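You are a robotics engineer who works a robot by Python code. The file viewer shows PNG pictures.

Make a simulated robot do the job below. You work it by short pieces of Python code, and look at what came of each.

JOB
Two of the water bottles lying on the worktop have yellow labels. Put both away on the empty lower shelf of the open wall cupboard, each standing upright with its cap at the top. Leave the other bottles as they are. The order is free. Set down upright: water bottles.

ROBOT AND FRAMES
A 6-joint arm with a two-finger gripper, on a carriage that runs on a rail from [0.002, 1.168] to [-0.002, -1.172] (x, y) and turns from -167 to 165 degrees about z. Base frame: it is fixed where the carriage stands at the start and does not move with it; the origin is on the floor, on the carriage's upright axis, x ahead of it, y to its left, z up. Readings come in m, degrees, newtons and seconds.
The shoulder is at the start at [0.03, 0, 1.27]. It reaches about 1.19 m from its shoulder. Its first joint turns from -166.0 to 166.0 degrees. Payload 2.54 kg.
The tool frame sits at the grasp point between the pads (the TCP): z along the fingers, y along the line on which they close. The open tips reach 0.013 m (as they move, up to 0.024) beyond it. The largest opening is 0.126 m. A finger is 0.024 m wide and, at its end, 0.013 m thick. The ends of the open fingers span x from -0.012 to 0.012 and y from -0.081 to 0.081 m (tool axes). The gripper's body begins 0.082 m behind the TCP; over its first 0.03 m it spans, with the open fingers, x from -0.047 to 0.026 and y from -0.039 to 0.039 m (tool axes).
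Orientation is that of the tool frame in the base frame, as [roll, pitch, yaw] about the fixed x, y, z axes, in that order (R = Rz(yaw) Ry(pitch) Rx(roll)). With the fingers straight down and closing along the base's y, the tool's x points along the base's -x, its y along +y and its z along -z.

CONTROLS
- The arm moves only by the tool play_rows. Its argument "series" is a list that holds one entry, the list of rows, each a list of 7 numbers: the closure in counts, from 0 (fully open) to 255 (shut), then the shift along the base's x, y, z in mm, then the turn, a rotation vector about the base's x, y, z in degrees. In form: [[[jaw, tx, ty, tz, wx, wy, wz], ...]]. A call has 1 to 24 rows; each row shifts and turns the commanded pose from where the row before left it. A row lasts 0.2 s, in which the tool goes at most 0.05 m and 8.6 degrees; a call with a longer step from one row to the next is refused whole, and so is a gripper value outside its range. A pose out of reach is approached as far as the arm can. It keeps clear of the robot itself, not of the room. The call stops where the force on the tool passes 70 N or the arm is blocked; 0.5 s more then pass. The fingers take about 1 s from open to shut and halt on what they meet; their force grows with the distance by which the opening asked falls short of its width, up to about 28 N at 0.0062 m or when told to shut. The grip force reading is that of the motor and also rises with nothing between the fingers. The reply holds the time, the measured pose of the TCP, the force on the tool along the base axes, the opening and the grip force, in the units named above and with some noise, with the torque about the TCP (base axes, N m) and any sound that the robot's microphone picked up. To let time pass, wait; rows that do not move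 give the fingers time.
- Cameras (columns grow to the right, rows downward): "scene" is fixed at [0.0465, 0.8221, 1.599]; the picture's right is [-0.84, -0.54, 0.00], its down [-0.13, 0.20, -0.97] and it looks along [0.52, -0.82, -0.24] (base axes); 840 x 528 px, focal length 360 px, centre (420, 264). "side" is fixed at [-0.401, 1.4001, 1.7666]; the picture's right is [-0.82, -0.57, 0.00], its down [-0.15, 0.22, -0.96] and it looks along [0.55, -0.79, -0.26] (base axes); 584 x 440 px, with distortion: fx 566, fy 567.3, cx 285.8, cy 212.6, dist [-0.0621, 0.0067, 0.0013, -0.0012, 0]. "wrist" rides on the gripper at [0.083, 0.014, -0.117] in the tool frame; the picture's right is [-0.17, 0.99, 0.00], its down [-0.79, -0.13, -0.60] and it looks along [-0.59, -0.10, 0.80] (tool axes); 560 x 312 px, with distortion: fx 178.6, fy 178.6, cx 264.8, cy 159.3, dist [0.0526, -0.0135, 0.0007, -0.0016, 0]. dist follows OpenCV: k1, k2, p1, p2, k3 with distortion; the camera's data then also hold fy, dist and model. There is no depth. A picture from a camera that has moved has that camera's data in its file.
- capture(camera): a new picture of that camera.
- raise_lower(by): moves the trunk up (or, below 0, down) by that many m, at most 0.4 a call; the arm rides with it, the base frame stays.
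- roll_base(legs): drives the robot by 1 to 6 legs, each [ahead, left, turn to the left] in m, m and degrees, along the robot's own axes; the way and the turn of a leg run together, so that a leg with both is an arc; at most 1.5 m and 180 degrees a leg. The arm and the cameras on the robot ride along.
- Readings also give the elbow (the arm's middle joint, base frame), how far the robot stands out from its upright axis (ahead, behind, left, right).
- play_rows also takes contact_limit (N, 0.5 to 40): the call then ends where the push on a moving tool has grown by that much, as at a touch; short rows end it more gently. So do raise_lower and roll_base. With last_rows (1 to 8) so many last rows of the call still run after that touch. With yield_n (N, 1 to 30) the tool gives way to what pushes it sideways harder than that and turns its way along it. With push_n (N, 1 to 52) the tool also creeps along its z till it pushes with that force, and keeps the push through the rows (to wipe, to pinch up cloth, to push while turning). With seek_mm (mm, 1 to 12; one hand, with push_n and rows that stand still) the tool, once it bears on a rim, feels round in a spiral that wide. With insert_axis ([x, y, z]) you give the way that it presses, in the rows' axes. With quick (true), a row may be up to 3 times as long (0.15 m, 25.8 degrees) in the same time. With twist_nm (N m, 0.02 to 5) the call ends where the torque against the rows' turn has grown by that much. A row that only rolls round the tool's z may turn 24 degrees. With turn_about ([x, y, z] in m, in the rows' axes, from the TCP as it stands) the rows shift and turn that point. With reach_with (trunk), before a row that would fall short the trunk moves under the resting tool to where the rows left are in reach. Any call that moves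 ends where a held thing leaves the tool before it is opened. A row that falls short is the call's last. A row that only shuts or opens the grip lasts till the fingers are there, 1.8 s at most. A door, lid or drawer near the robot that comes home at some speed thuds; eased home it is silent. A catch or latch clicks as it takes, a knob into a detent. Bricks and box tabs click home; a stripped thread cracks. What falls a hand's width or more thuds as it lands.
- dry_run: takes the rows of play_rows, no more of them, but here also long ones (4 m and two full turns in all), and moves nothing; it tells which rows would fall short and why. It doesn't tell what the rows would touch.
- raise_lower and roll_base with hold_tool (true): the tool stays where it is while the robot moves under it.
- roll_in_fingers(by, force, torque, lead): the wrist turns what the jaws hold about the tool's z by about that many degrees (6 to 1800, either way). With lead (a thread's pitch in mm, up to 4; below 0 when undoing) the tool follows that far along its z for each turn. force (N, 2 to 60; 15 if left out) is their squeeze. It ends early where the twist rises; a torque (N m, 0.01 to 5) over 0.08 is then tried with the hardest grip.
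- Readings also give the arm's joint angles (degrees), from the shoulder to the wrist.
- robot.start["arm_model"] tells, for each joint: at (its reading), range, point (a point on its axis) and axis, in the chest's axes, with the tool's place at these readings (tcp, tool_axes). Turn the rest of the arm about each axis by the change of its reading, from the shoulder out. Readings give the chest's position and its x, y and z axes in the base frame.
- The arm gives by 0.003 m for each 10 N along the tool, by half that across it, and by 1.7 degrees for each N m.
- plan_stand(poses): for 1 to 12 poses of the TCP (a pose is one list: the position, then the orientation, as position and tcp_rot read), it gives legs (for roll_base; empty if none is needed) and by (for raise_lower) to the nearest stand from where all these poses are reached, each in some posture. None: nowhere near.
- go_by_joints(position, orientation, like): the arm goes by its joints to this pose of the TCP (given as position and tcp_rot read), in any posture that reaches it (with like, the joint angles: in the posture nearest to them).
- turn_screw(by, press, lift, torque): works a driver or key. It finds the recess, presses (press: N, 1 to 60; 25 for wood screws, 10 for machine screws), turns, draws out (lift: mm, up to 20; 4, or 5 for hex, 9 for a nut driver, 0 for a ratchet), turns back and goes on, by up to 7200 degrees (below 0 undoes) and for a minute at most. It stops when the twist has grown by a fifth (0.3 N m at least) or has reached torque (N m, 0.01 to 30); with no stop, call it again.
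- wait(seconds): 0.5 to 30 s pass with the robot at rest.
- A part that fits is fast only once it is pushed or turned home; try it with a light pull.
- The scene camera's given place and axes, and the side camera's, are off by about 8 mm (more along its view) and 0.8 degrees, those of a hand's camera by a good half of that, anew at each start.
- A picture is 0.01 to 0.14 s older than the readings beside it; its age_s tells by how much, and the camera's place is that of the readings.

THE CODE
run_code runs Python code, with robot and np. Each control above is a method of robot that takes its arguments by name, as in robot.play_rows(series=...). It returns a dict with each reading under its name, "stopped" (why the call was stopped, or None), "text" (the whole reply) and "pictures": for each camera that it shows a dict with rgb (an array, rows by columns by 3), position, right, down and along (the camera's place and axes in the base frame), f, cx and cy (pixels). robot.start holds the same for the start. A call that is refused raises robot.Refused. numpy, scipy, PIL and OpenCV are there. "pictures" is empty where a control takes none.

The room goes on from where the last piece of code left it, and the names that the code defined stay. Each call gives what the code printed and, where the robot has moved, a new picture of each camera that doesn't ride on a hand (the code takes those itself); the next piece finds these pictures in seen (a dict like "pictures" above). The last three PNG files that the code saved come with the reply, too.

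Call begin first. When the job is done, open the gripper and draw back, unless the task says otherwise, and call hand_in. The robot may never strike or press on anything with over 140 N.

Request:
begin()

```text
The code runs in /workdir/runs/start0.
clock: 0.0
position: [0.3427, 0.3379, 1.7714]
tcp_rot: [180.0, 0.0, 180.0]
force: [1.3, 0.3, -0.4]
wrist_torque: [0.02, -0.02, 0.02]
grip_width: 0.1248
grasp_force: 0.0
joint angles: [-47.2, 9.3, 0.0, 44.4, 0.0, 90.0, 47.2]
elbow: [0.078, 0.0551, 1.7104]
trunk travel left (down, up): [-0.49, 0.0]
robot x, y, heading: [-0.0015, -0.0059, 0.1]
stands out: [0.396, 0.238, 1.398, 1.403]
chest position: [-0.0011, 0.0004, 1.2695]
chest axes: [[1.0, 0.0, 0.0], [0.0, 1.0, 0.0], [0.0, 0.0, 1.0]]
at 0 s; pictures: scene, side
```

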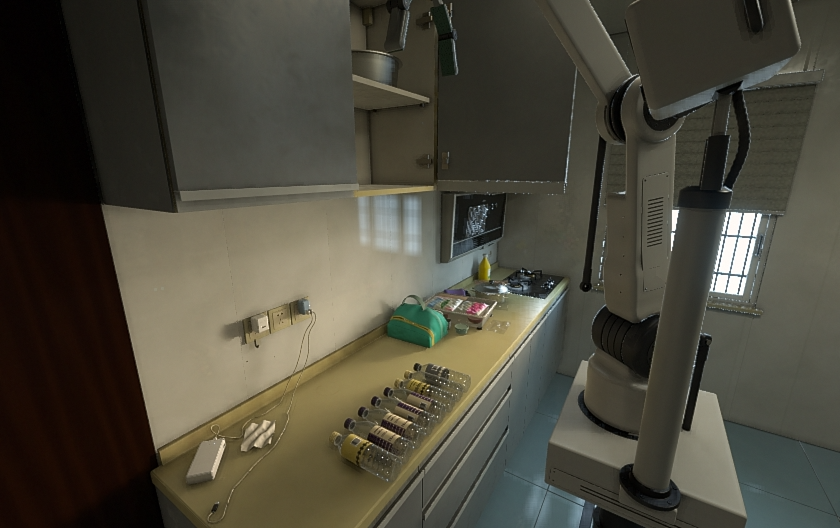

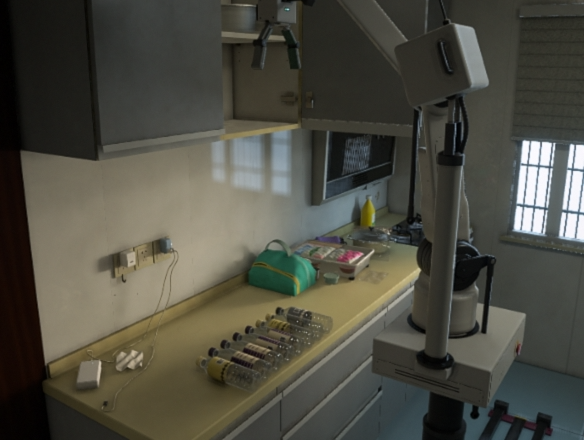

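```python
from PIL import Image
import cv2, json
s=robot.start
for k,v in s.items():
    if k not in('pictures','text'): print(k,v)
for k,p in s['pictures'].items():
    print(k,{a:b for a,b in p.items() if a!='rgb'})
w=robot.capture(camera='wrist')
print(w.keys())
p=w['pictures']['wrist']
print({a:b for a,b in p.items() if a!='rgb'})
Image.fromarray(p['rgb']).resize((1120,624),Image.LANCZOS).save('w.png')
im=Image.fromarray(s['pictures']['scene']['rgb'])
im.crop((300,330,510,500)).resize((1260,1020),Image.LANCZOS).save('a.png')
im.crop((320,0,600,230)).resize((1120,920),Image.LANCZOS).save('b.png')
```

```text
stopped None
clock 0.0
position [0.3427, 0.3379, 1.7714]
tcp_rot [180.0, 0.0, 180.0]
force [1.3, 0.3, -0.4]
wrist_torque [0.02, -0.02, 0.02]
grip_width 0.1248
grasp_force 0.0
joint angles [-47.2, 9.3, 0.0, 44.4, 0.0, 90.0, 47.2]
elbow [0.078, 0.0551, 1.7104]
trunk travel left (down, up) [-0.49, 0.0]
robot x, y, heading [-0.0015, -0.0059, 0.1]
stands out [0.396, 0.238, 1.398, 1.403]
chest position [-0.0011, 0.0004, 1.2695]
chest axes [[1.0, 0.0, 0.0], [0.0, 1.0, 0.0], [0.0, 0.0, 1.0]]
arm_model {'at': [-47.24, 9.28, 0.0, 44.41, 0.0, 89.98, 47.22], 'range': [[-164.0, 164.0], [-52.0, 84.0], [0.0, 0.0], [28.0, 167.0], [-164.0, 164.0], [-115.0, 115.0], [-172.0, 172.0]], 'point': [[0.03, 0.0, -0.178], [0.03, 0.0, 0.0], [0.0447, 0.0159, 0.1324], [0.079, 0.0529, 0.4414], [0.2751, 0.265, 0.7363], [0.343, 0.3384, 0.7363], [0.343, 0.3384, 0.6713]], 'axis': [[0.0, 0.0, -1.0], [0.0, 0.0, 0.0], [0.0, 0.0, 0.0], [0.0, 0.0, 0.0], [0.6789, 0.7342, 0.0], [-0.7342, 0.6789, 0.0001], [0.0002, 0.0003, -1.0]], 'slides': [False, False, False, False, False, False, False], 'tcp': [0.343, 0.3385, 0.5005], 'tool_axes': [[-1.0, -0.0004, -0.0002], [-0.0004, 1.0, 0.0003], [0.0002, 0.0003, -1.0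]]}
scene {'position': array([0.0465, 0.8221, 1.599 ]), 'right': array([-0.8428, -0.5382,  0.    ]), 'down': array([-0.1308,  0.2048, -0.97  ]), 'along': array([ 0.5221, -0.8176, -0.243 ]), 'f': 360.5, 'cx': 420.0, 'cy': 264.0, 'age_s': 0.043}
wrist {'position': array([0.2584, 0.3513, 1.8876]), 'right': array([1.645e-01, 9.863e-01, 7.000e-04]), 'down': array([ 0.7915, -0.1325,  0.5966]), 'along': array([ 0.5885, -0.0977, -0.8025]), 'f': 178.6, 'cx': 264.8, 'cy': 159.3, 'fy': 178.6, 'dist': array([ 0.0526, -0.0135,  0.0007, -0.0016,  0.    ]), 'model': 'radial', 'age_s': 0.05}
side {'position': array([-0.401 ,  1.4001,  1.7666]), 'right': array([-0.8212, -0.5707,  0.    ]), 'down': array([-0.1499,  0.2156, -0.9649]), 'along': array([ 0.5507, -0.7923, -0.2626]), 'f': 566.0, 'cx': 285.8, 'cy': 212.6, 'fy': 567.3, 'dist': array([-0.0621,  0.0067,  0.0013, -0.0012,  0.    ]), 'model': 'radial', 'age_s': 0.038}
dict_keys(['stopped', 'text', 'taken', 'pictures'])
{'position': array([0.2584, 0.3513, 1.8876]), 'right': array([1.645e-01, 9.863e-01, 7.000e-04]), 'down': array([ 0.7915, -0.1325,  0.5966]), 'along': array([ 0.5885, -0.0977, -0.8025]), 'f': 178.6, 'cx': 264.8, 'cy': 159.3, 'fy': 178.6, 'dist': array([ 0.0526, -0.0135,  0.0007, -0.0016,  0.    ]), 'model': 'radial', 'age_s': 0.05}
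at 0 s; pictures: w.png, a.png, b.png
```

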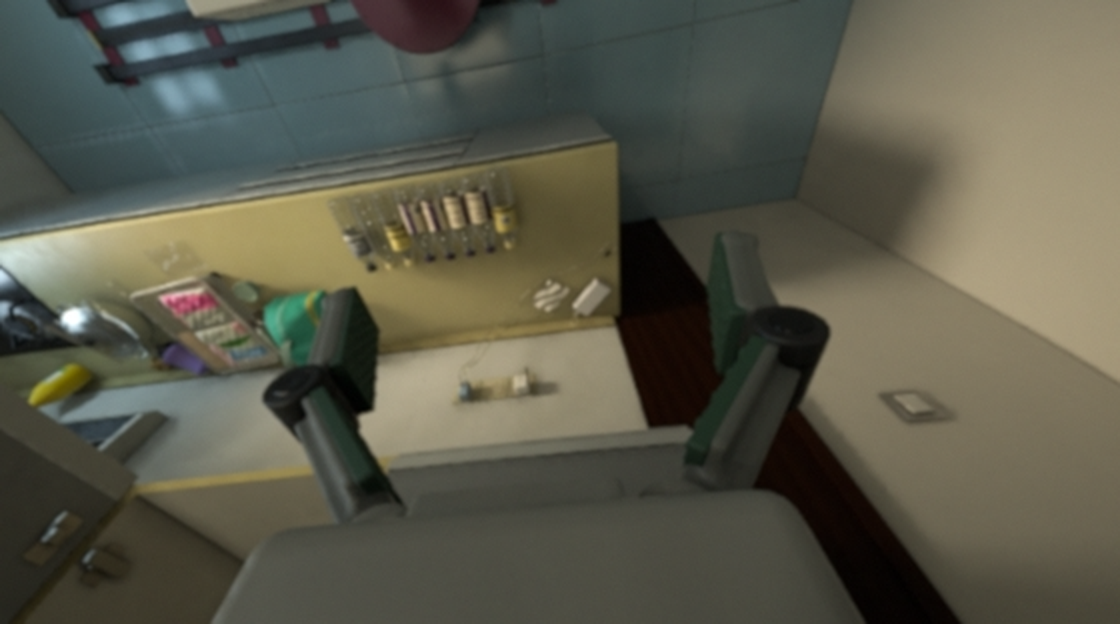

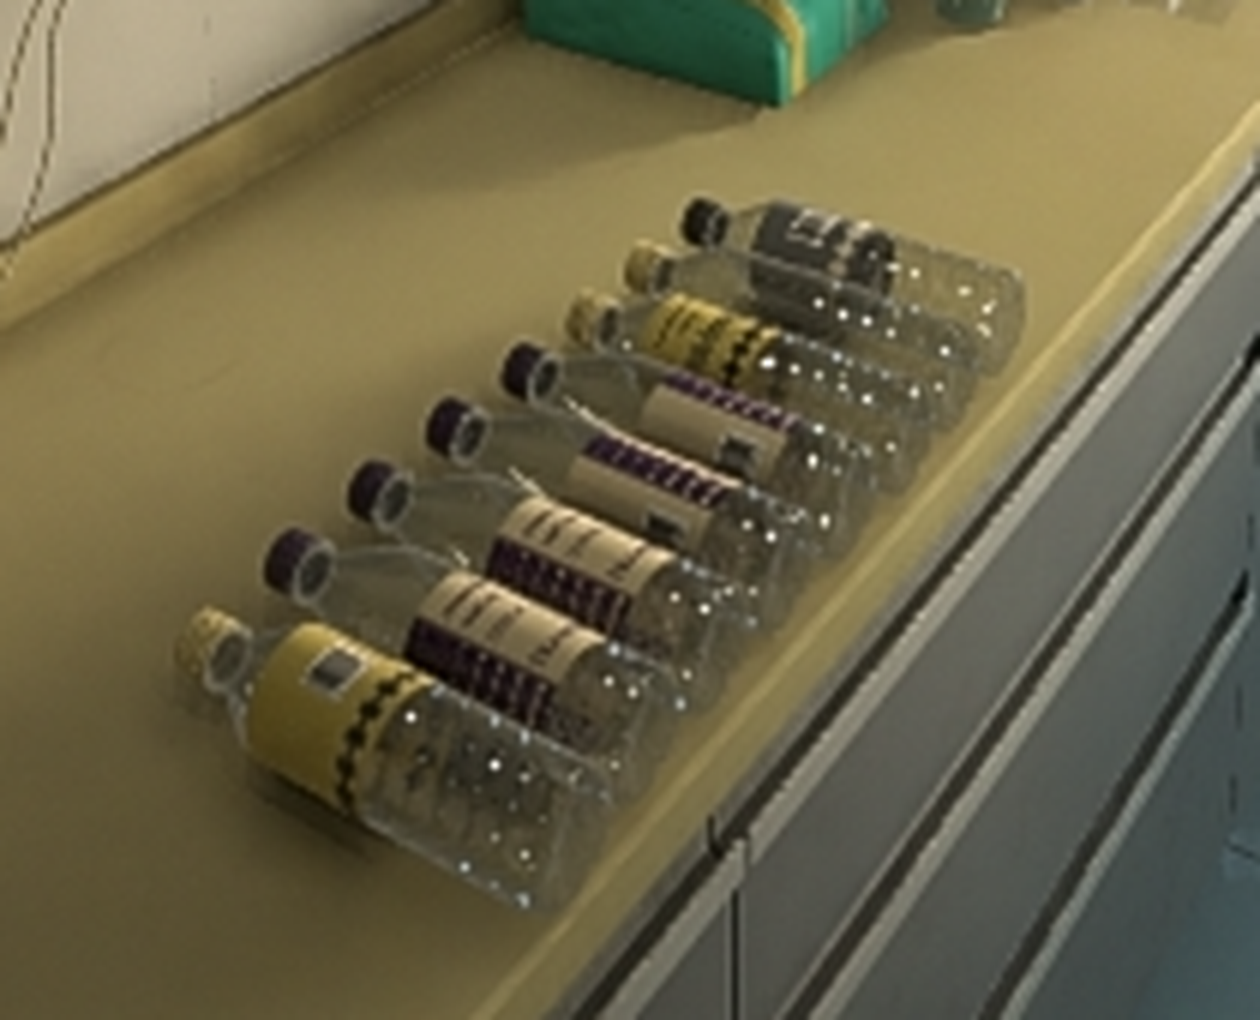

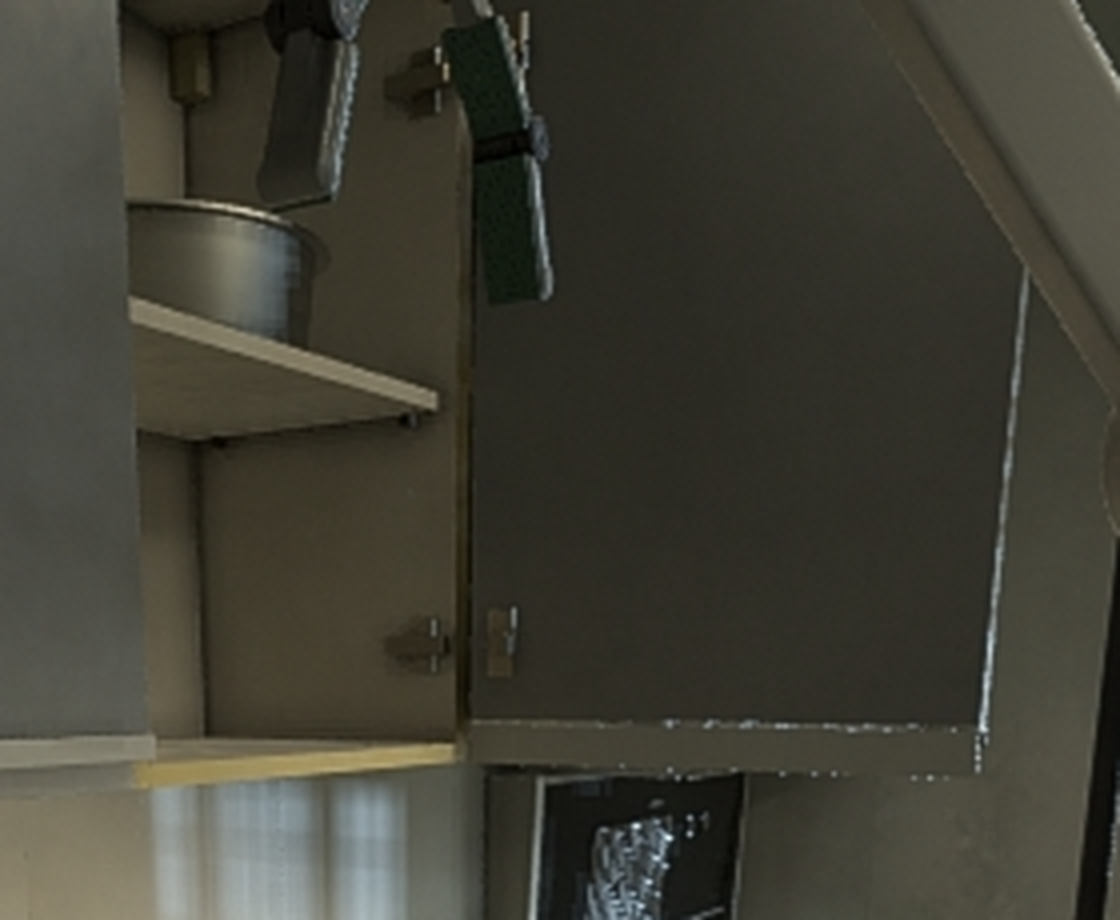

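```python
from scipy.spatial.transform import Rotation as Rot
def ray(p,u,v):
    K=np.array([[p['f'],0,p['cx']],[0,p.get('fy',p['f']),p['cy']],[0,0,1]])
    d=np.array(p.get('dist',np.zeros(5)),float)
    x=cv2.undistortPointsIter(np.array([[[u,v]]],float),K,d,None,None,(3,100,1e-9))[0,0]
    r=x[0]*np.array(p['right'])+x[1]*np.array(p['down'])+np.array(p['along'])
    return np.array(p['position']),r/np.linalg.norm(r)
def proj(p,X):
    X=np.atleast_2d(np.array(X,float))-p['position']
    c=np.stack([X@p['right'],X@p['down'],X@p['along']],1)
    K=np.array([[p['f'],0,p['cx']],[0,p.get('fy',p['f']),p['cy']],[0,0,1]])
    d=np.array(p.get('dist',np.zeros(5)),float)
    return cv2.projectPoints(c,np.zeros(3),np.zeros(3),K,d)[0][:,0]
def tri(*obs):
    A=np.zeros((3,3));b=np.zeros(3);R=[]
    for p,u,v in obs:
        o,r=ray(p,u,v);M=np.eye(3)-np.outer(r,r);A+=M;b+=M@o;R.append((o,M))
    X=np.linalg.solve(A,b)
    return X.round(4),[round(float(np.linalg.norm(M@(X-o))),4) for o,M in R]
def onpl(p,u,v,ax,val):
    o,r=ray(p,u,v);return (o+r*(val-o[ax])/r[ax]).round(4)
def crop(p,box,sc,name,grid=20,gain=1.0,marks=None):
    from PIL import ImageDraw
    a=p['rgb'] if gain==1 else (255*(p['rgb']/255.)**(1/gain)).astype(np.uint8)
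    im=Image.fromarray(a).crop(box);im=im.resize((im.width*sc,im.height*sc),Image.BICUBIC)
    d=ImageDraw.Draw(im)
    if grid:
        for u in range((box[0]//grid+1)*grid,box[2],grid):
            x=(u-box[0]+.5)*sc;d.line([x,0,x,8],fill='cyan');d.text((x+2,8),str(u),fill='cyan')
        for v in range((box[1]//grid+1)*grid,box[3],grid):
            y=(v-box[1]+.5)*sc;d.line([0,y,8,y],fill='cyan');d.text((10,y-5),str(v),fill='cyan')
        for u in range((box[0]//grid+1)*grid,box[2],grid):
            for v in range((box[1]//grid+1)*grid,box[3],grid):
                x=(u-box[0]+.5)*sc;y=(v-box[1]+.5)*sc;d.ellipse([x-1,y-1,x+1,y+1],fill='cyan')
    if marks is not None:
        for u,v in marks:
            x=(u-box[0]+.5)*sc;y=(v-box[1]+.5)*sc;d.ellipse([x-3,y-3,x+3,y+3],outline='red')
    im.save(name)
S0=s['pictures']['scene'];D0=s['pictures']['side'];W0=p
crop(D0,(180,0,440,160),5,'a.png',gain=1.5)
crop(D0,(170,280,360,420),7,'b.png',gain=1.3)
crop(W0,(140,50,330,180),7,'c.png',gain=1.2)
```

```text
at 0 s; pictures: a.png, b.png, c.png
```

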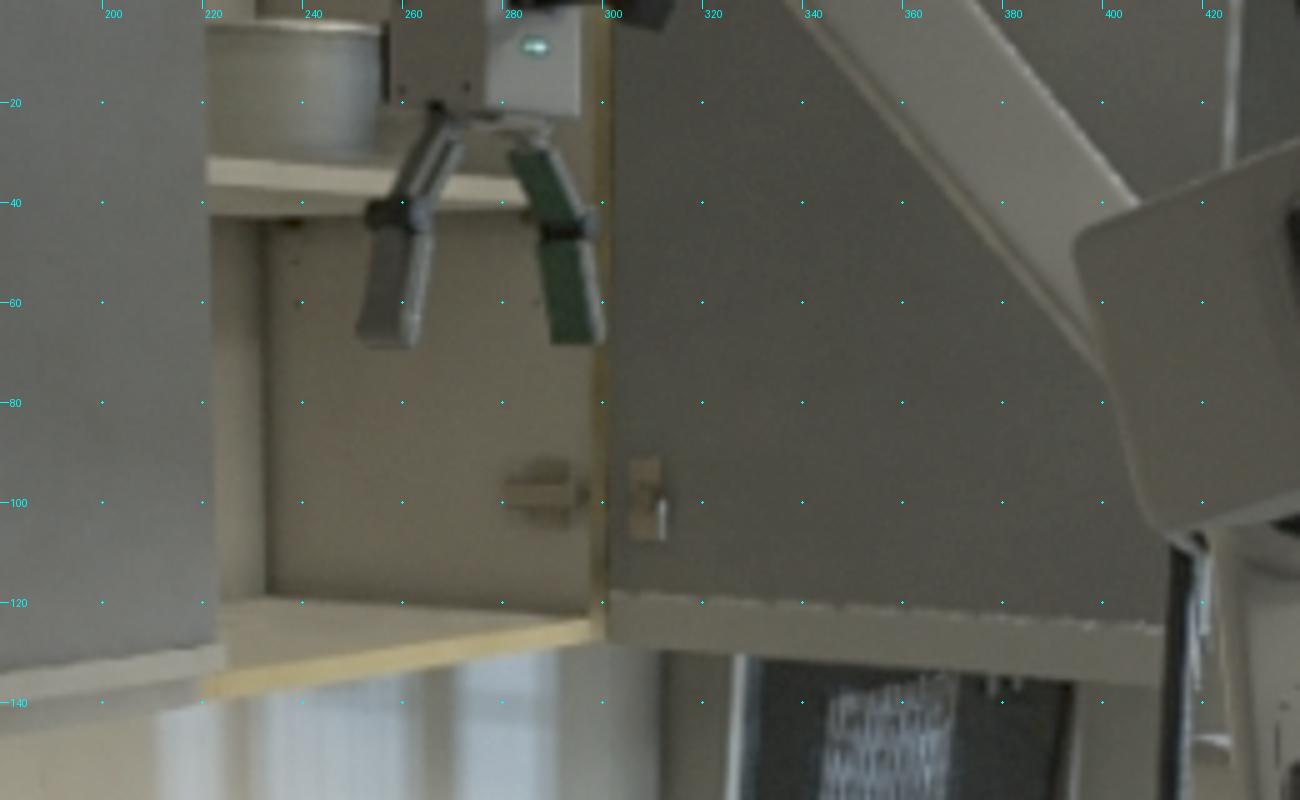

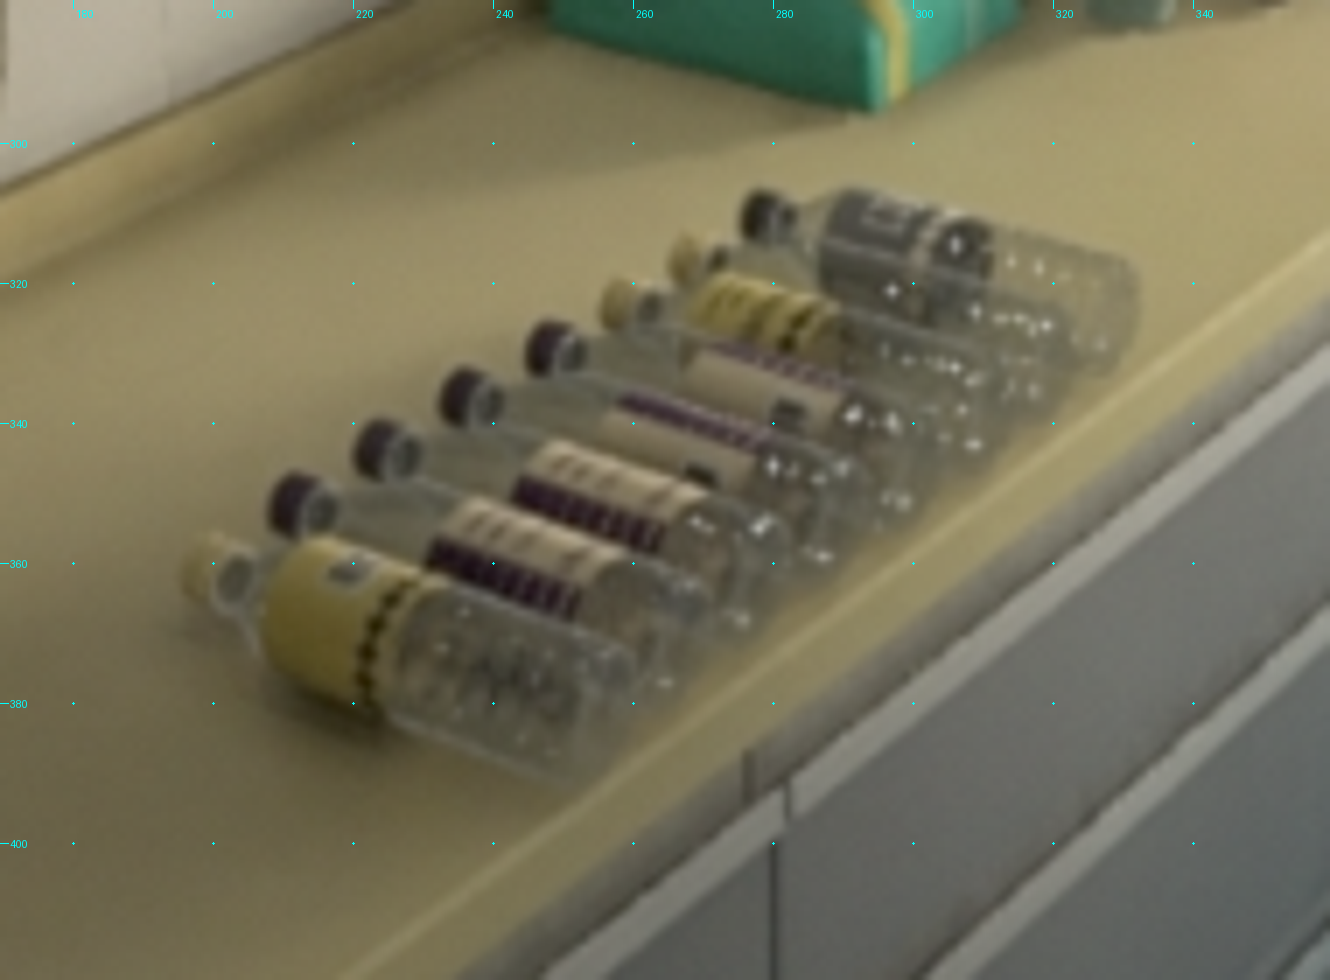

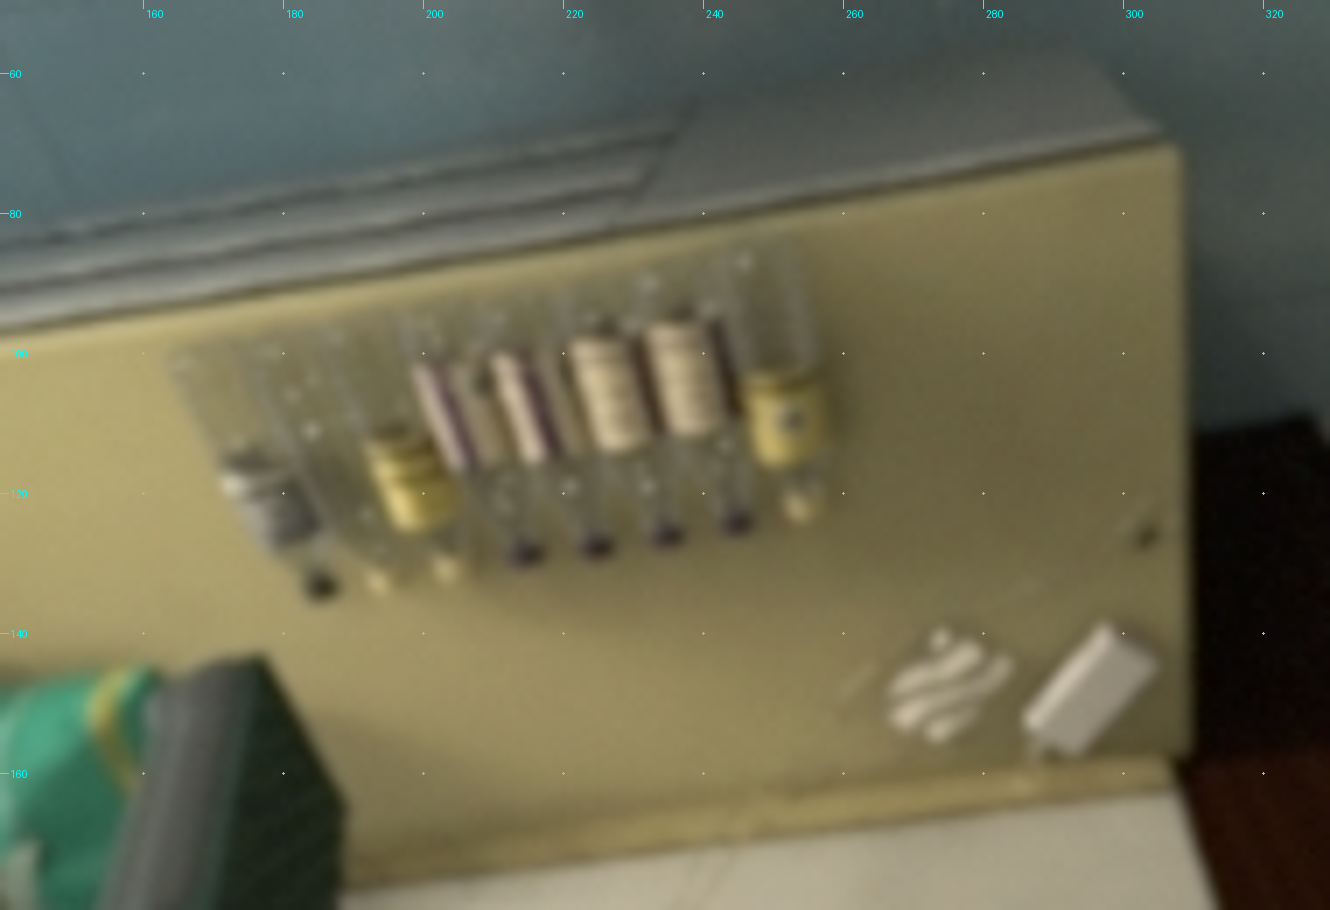

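```python
def sc6(x,y): return 300+x/6-.5,330+y/6-.5
def d7(x,y): return 170+x/7-.5,280+y/7-.5
def w7(x,y): return 140+x/7-.5,50+y/7-.5
capsS=[(205,645),(293,563),(374,490),(451,428),(525,372),(590,316),(647,266),(704,222)]
capsD=[(208,570),(297,505),(382,451),(466,398),(550,351),(625,303),(693,257),(764,215)]
capsW=[(800,506),(737,522),(667,535),(597,546),(526,553),(447,569),(379,581),(320,586)]
for a,b,c in zip(capsS,capsD,capsW):
    print(tri((S0,*sc6(*a)),(D0,*d7(*b)),(W0,*w7(*c))))
def s4(x,y): return 320+x/4-.5,y/4-.5
def d5(x,y): return 180+x/5-.5,y/5-.5
print('shelf front right top',tri((S0,*s4(456,744)),(D0,*d5(592,619)),(W0,135/2,488/2)))
print('shelf back right',tri((S0,*s4(205,737)),(D0,*d5(268,595))))
print('upper shelf back right under',tri((S0,*s4(200,441)),(D0,*d5(264,221))))
print('door left edge low',tri((S0,*s4(154,736)),(D0,*d5(222,645)),(W0,391/2,457/2)))
print('hinge',tri((S0,*s4(420,646)),(D0,*d5(545,495)),(W0,103/2,563/2)))
print('counter corner', tri((W0,*w7(1180,765)),(S0,152,471),(D0,43,382)))
```

```text
(array([0.7431, 0.2082, 0.8371]), [0.0166, 0.0214, 0.017])
(array([0.7432, 0.1485, 0.8445]), [0.017, 0.0208, 0.0142])
(array([0.746 , 0.0832, 0.8445]), [0.0178, 0.0219, 0.015])
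(array([0.7465, 0.018 , 0.8448]), [0.0172, 0.0224, 0.0154])
(array([ 0.7437, -0.047 ,  0.8449]), [0.0171, 0.0234, 0.0166])
(array([ 0.7531, -0.1254,  0.8374]), [0.0164, 0.0253, 0.0191])
(array([ 0.7551, -0.1903,  0.8384]), [0.0163, 0.0266, 0.0201])
(array([ 0.7456, -0.2413,  0.8475]), [0.0169, 0.0262, 0.0183])
shelf front right top (array([ 0.7624, -0.3912,  1.5459]), [0.0095, 0.0254, 0.0201])
shelf back right (array([ 0.8737, -0.1363,  1.5656]), [0.0141, 0.0141])
upper shelf back right under (array([ 0.955 , -0.2382,  1.8208]), [0.0146, 0.0146])
door left edge low (array([0.7435, 0.0581, 1.5627]), [0.0113, 0.0181, 0.0138])
hinge (array([ 0.813 , -0.4032,  1.6365]), [0.0107, 0.0266, 0.019])
counter corner (array([1.1209, 0.5399, 0.7898]), [0.0078, 0.0199, 0.0149])
at 0 s; pictures: none, as the robot has not moved
```

```python
st={'r':s,'jaw':0}
def RT(r): return Rot.from_euler('xyz',r['tcp_rot'],degrees=True)
R0=Rot.from_euler('xyz',[180,0,180],degrees=True)
def ori(pitch=0,yaw=0,roll=0):
    # pitch>0: fingers swing from down toward +x
    return Rot.from_euler('z',yaw,degrees=True)*Rot.from_euler('x',roll,degrees=True)*Rot.from_euler('y',-pitch,degrees=True)*R0
def show(r):
    print({k:r[k] for k in ['stopped','position','tcp_rot','force','wrist_torque','grip_width','grasp_force','joint angles','elbow'] if k in r})
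    extra=[k for k in r if k not in s and k!='pictures']
    if extra: print({k:r[k] for k in extra})
def mkrows(P,R=None,step=0.03,astep=6,jaw=None,frm=None):
    r=frm or st['r']
    p0=np.array(r['position']);Ra=RT(r)
    d=np.array(P)-p0
    w=(R*Ra.inv()).as_rotvec(degrees=True) if R is not None else np.zeros(3)
    n=int(max(1,np.ceil(np.linalg.norm(d)/step),np.ceil(np.linalg.norm(w)/astep)))
    j=st['jaw'] if jaw is None else jaw
    return [[j,*map(float,d/n*1000),*map(float,w/n)] for _ in range(n)]
def play(rows,quiet=False,**kw):
    for i in range(0,len(rows),24):
        r=robot.play_rows(series=[rows[i:i+24]],**kw)
        st['r']=r;st['jaw']=rows[min(i+23,len(rows)-1)][0]
        if r['stopped']: break
    if not quiet: show(r)
    return r
def move(P,R=None,step=0.03,astep=6,jaw=None,**kw):
    return play(mkrows(P,R,step,astep,jaw),**kw)
def dry(P,R=None,step=0.04,astep=8):
    rows=mkrows(P,R,step,astep)
    if len(rows)>24: rows=mkrows(P,R,step*2,astep*2)
    r=robot.dry_run(series=[rows]);print(r['text'])
W={}
def cap(name,save=None,gain=1.2):
    p=robot.capture(camera='wrist')['pictures']['wrist'];W[name]=p;p['tcp']=np.array(st['r']['position']);p['R']=RT(st['r'])
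    if save: crop(p,(0,0,560,312),3,save,grid=40,gain=gain)
    return p
W['w0']=W0;W0['tcp']=np.array(s['position']);W0['R']=RT(s)
dry([0.52,0.05,1.72],ori(50))
print(robot.plan_stand(poses=[[0.85,-0.17,1.67,*map(float,ori(90).as_euler('xyz',degrees=True))],[0.8,-0.125,0.835,180,0,180]])['text'])
```

```text
every row is in reach
legs: []
by: 0.0
at 0 s; pictures: scene, side
```

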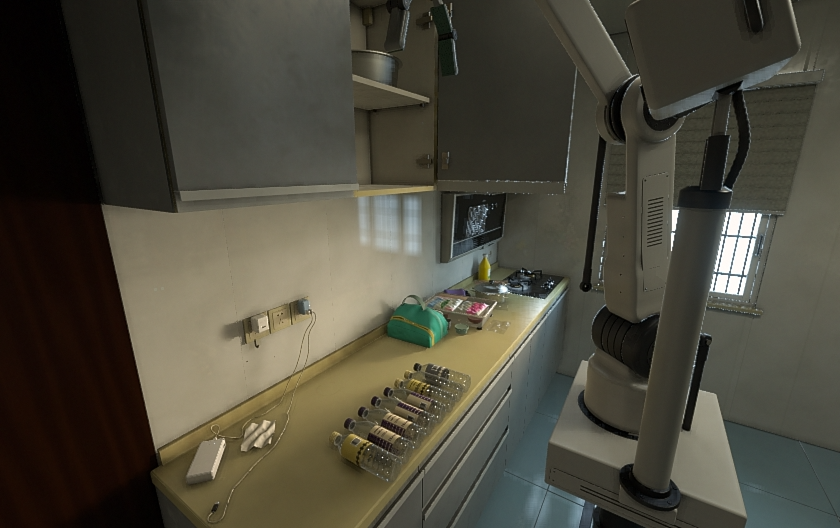

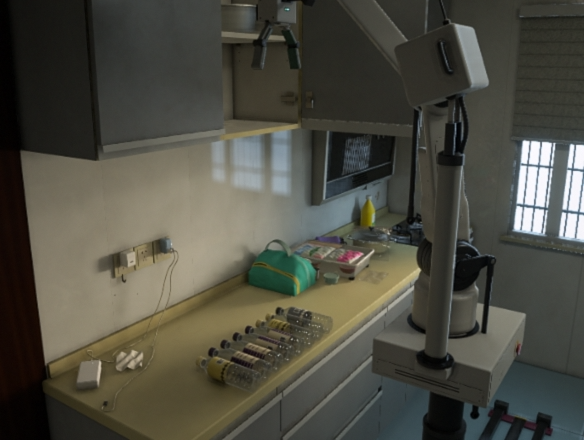

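```python
import warnings;warnings.filterwarnings('ignore')
move([0.56,0.05,1.72],ori(35))
cap('c1','a.png',1.5)
move([0.56,-0.15,1.72],ori(35))
cap('c2','b.png',1.5)
```

```text
{'stopped': None, 'position': [0.56, 0.0505, 1.7181], 'tcp_rot': [-180.0, 35.0, 179.9], 'force': [-0.2, -0.4, 0.4], 'wrist_torque': [0.05, -0.01, 0.02], 'grip_width': 0.1248, 'grasp_force': 0.1, 'joint angles': [-7.2, -8.2, 0.0, 61.3, -5.1, 55.3, 8.9], 'elbow': [-0.0359, -0.0086, 1.7122]}
{"joints allow a turn about the tool's z of": [160.0, -180.0]}
{'stopped': None, 'position': [0.5582, -0.147, 1.7207], 'tcp_rot': [179.9, 35.1, 179.9], 'force': [-0.2, -0.1, 0.4], 'wrist_torque': [0.0, -0.02, 0.01], 'grip_width': 0.1248, 'grasp_force': 0.0, 'joint angles': [20.5, -5.2, 0.0, 61.2, 13.8, 57.5, -24.5], 'elbow': [-0.0076, 0.0143, 1.7138]}
{"joints allow a turn about the tool's z of": [190.0, -140.0]}
at 5 s; pictures: scene, side, a.png, b.png
```

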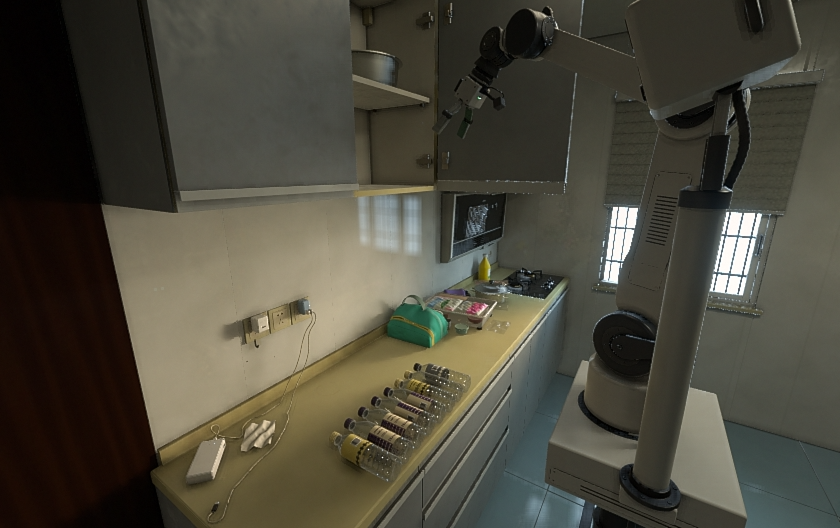

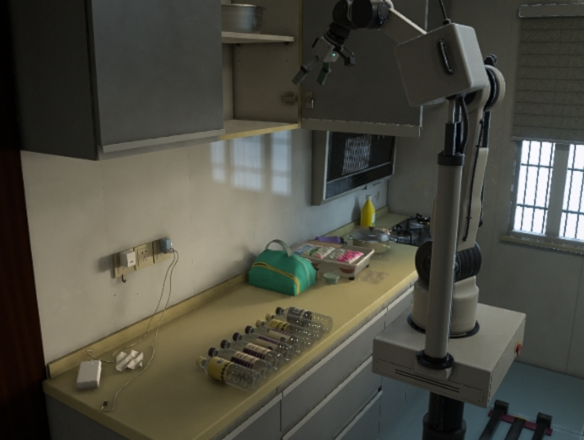

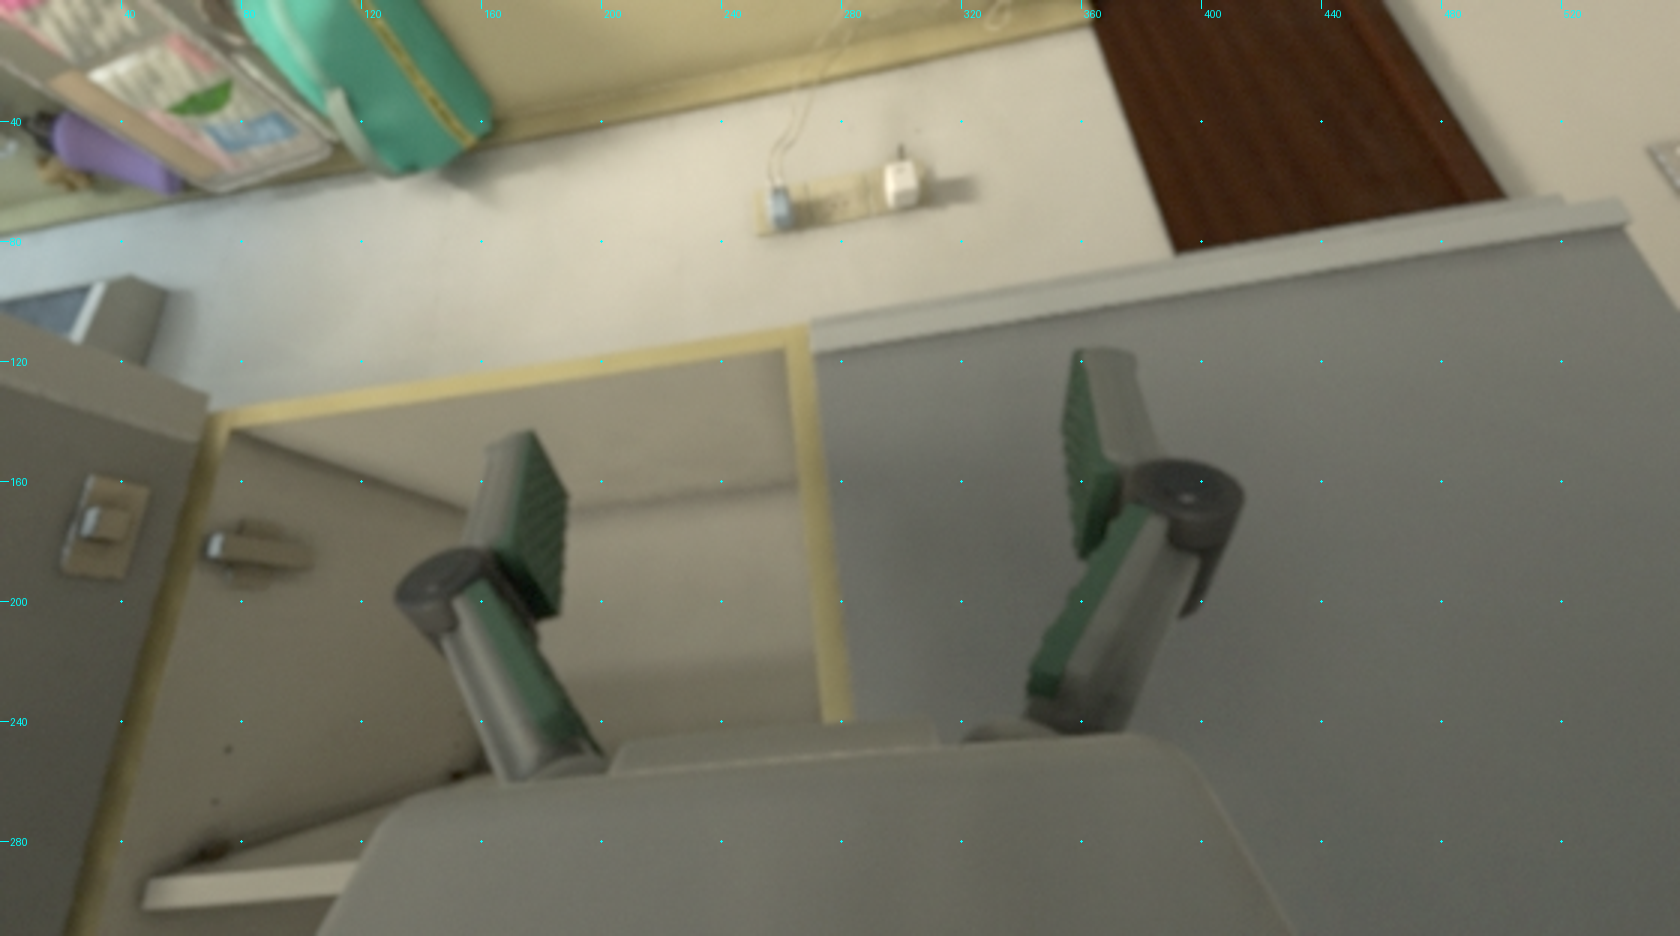

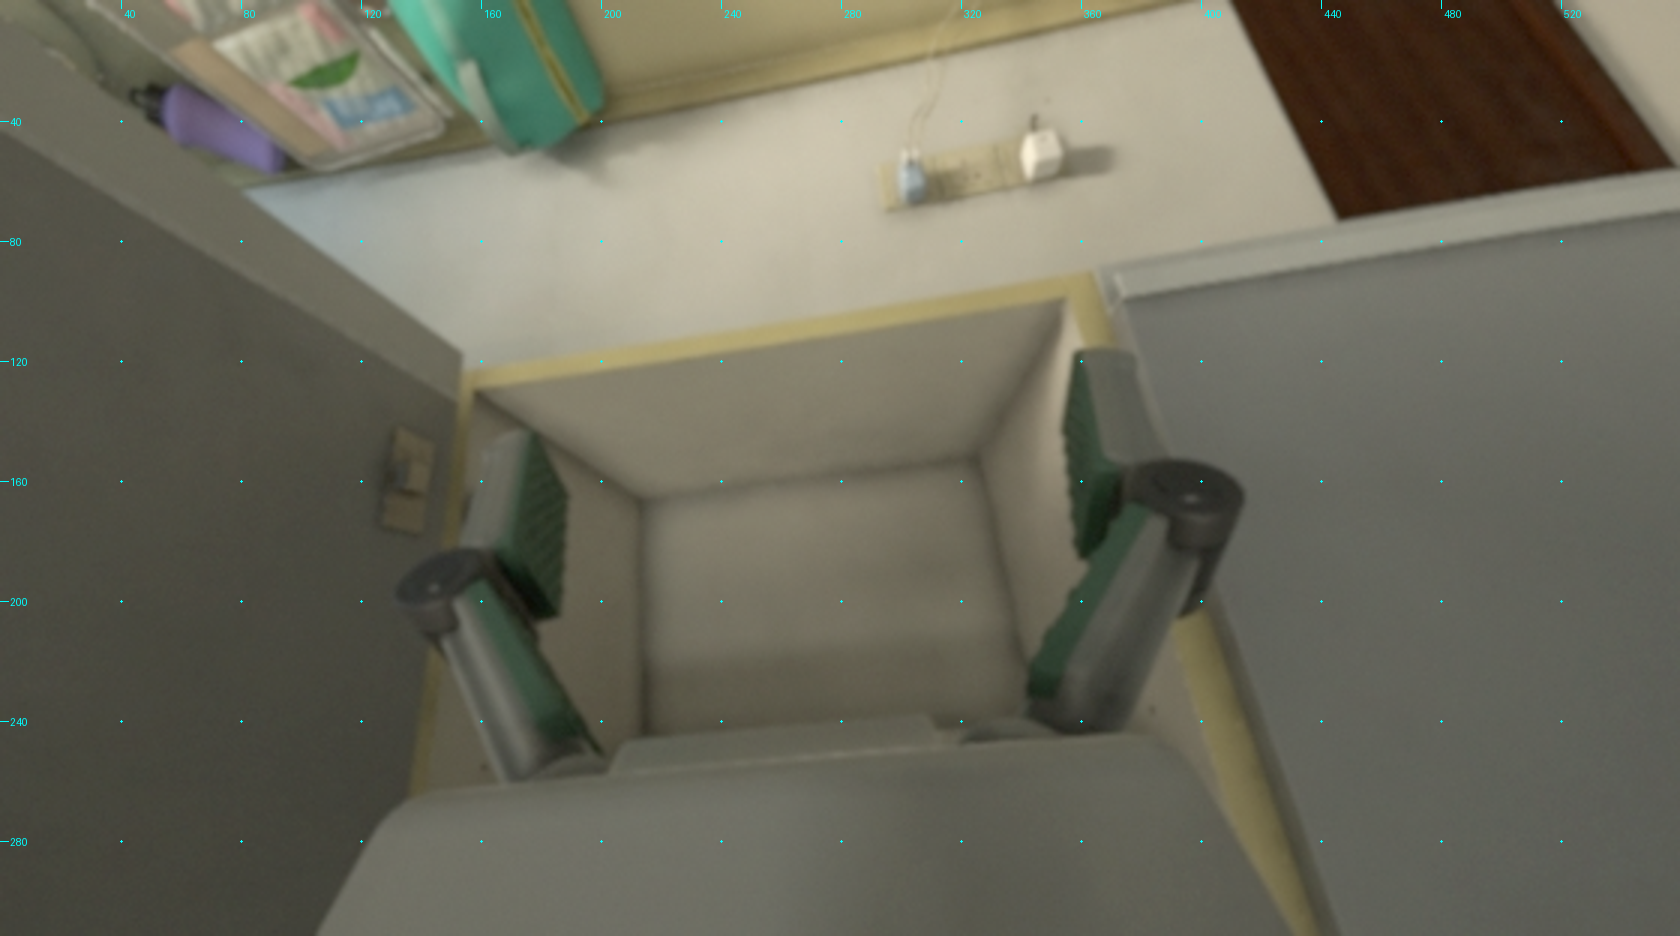

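```python
def t3(x,y): return x/3-.5,y/3-.5
print('FR',tri((W['c1'],*t3(231,429)),(W['c2'],*t3(474,390))))
print('FL',tri((W['c1'],*t3(785,348)),(W['c2'],*t3(1066,297))))
move([0.58,-0.15,1.68],ori(60))
cap('c3','a.png',1.5)
move([0.58,0.0,1.66],ori(60))
cap('c4','b.png',1.5)
```

```text
FR (array([ 0.7584, -0.4047,  1.5504]), [0.0006, 0.0006])
FL (array([0.7632, 0.028 , 1.55  ]), [0.0002, 0.0002])
{'stopped': None, 'position': [0.5813, -0.1532, 1.6792], 'tcp_rot': [-179.3, 59.7, -179.5], 'force': [0.2, 0.7, 0.6], 'wrist_torque': [0.03, -0.02, -0.03], 'grip_width': 0.1245, 'grasp_force': 0.0, 'joint angles': [23.6, -15.7, 0.0, 76.2, 34.2, 37.6, -41.0], 'elbow': [-0.0838, 0.0527, 1.6997]}
{"joints allow a turn about the tool's z of": [210.0, -130.0]}
{'stopped': None, 'position': [0.5804, 0.0014, 1.6609], 'tcp_rot': [-179.8, 60.1, -179.9], 'force': [0.1, -0.5, 0.2], 'wrist_torque': [0.01, -0.01, 0.01], 'grip_width': 0.1248, 'grasp_force': 0.1, 'joint angles': [-0.4, -20.4, 0.0, 77.4, -1.0, 29.9, 1.0], 'elbow': [-0.1254, -0.0018, 1.6893]}
{"joints allow a turn about the tool's z of": [170.0, -170.0]}
at 8 s; pictures: scene, side, a.png, b.png
```

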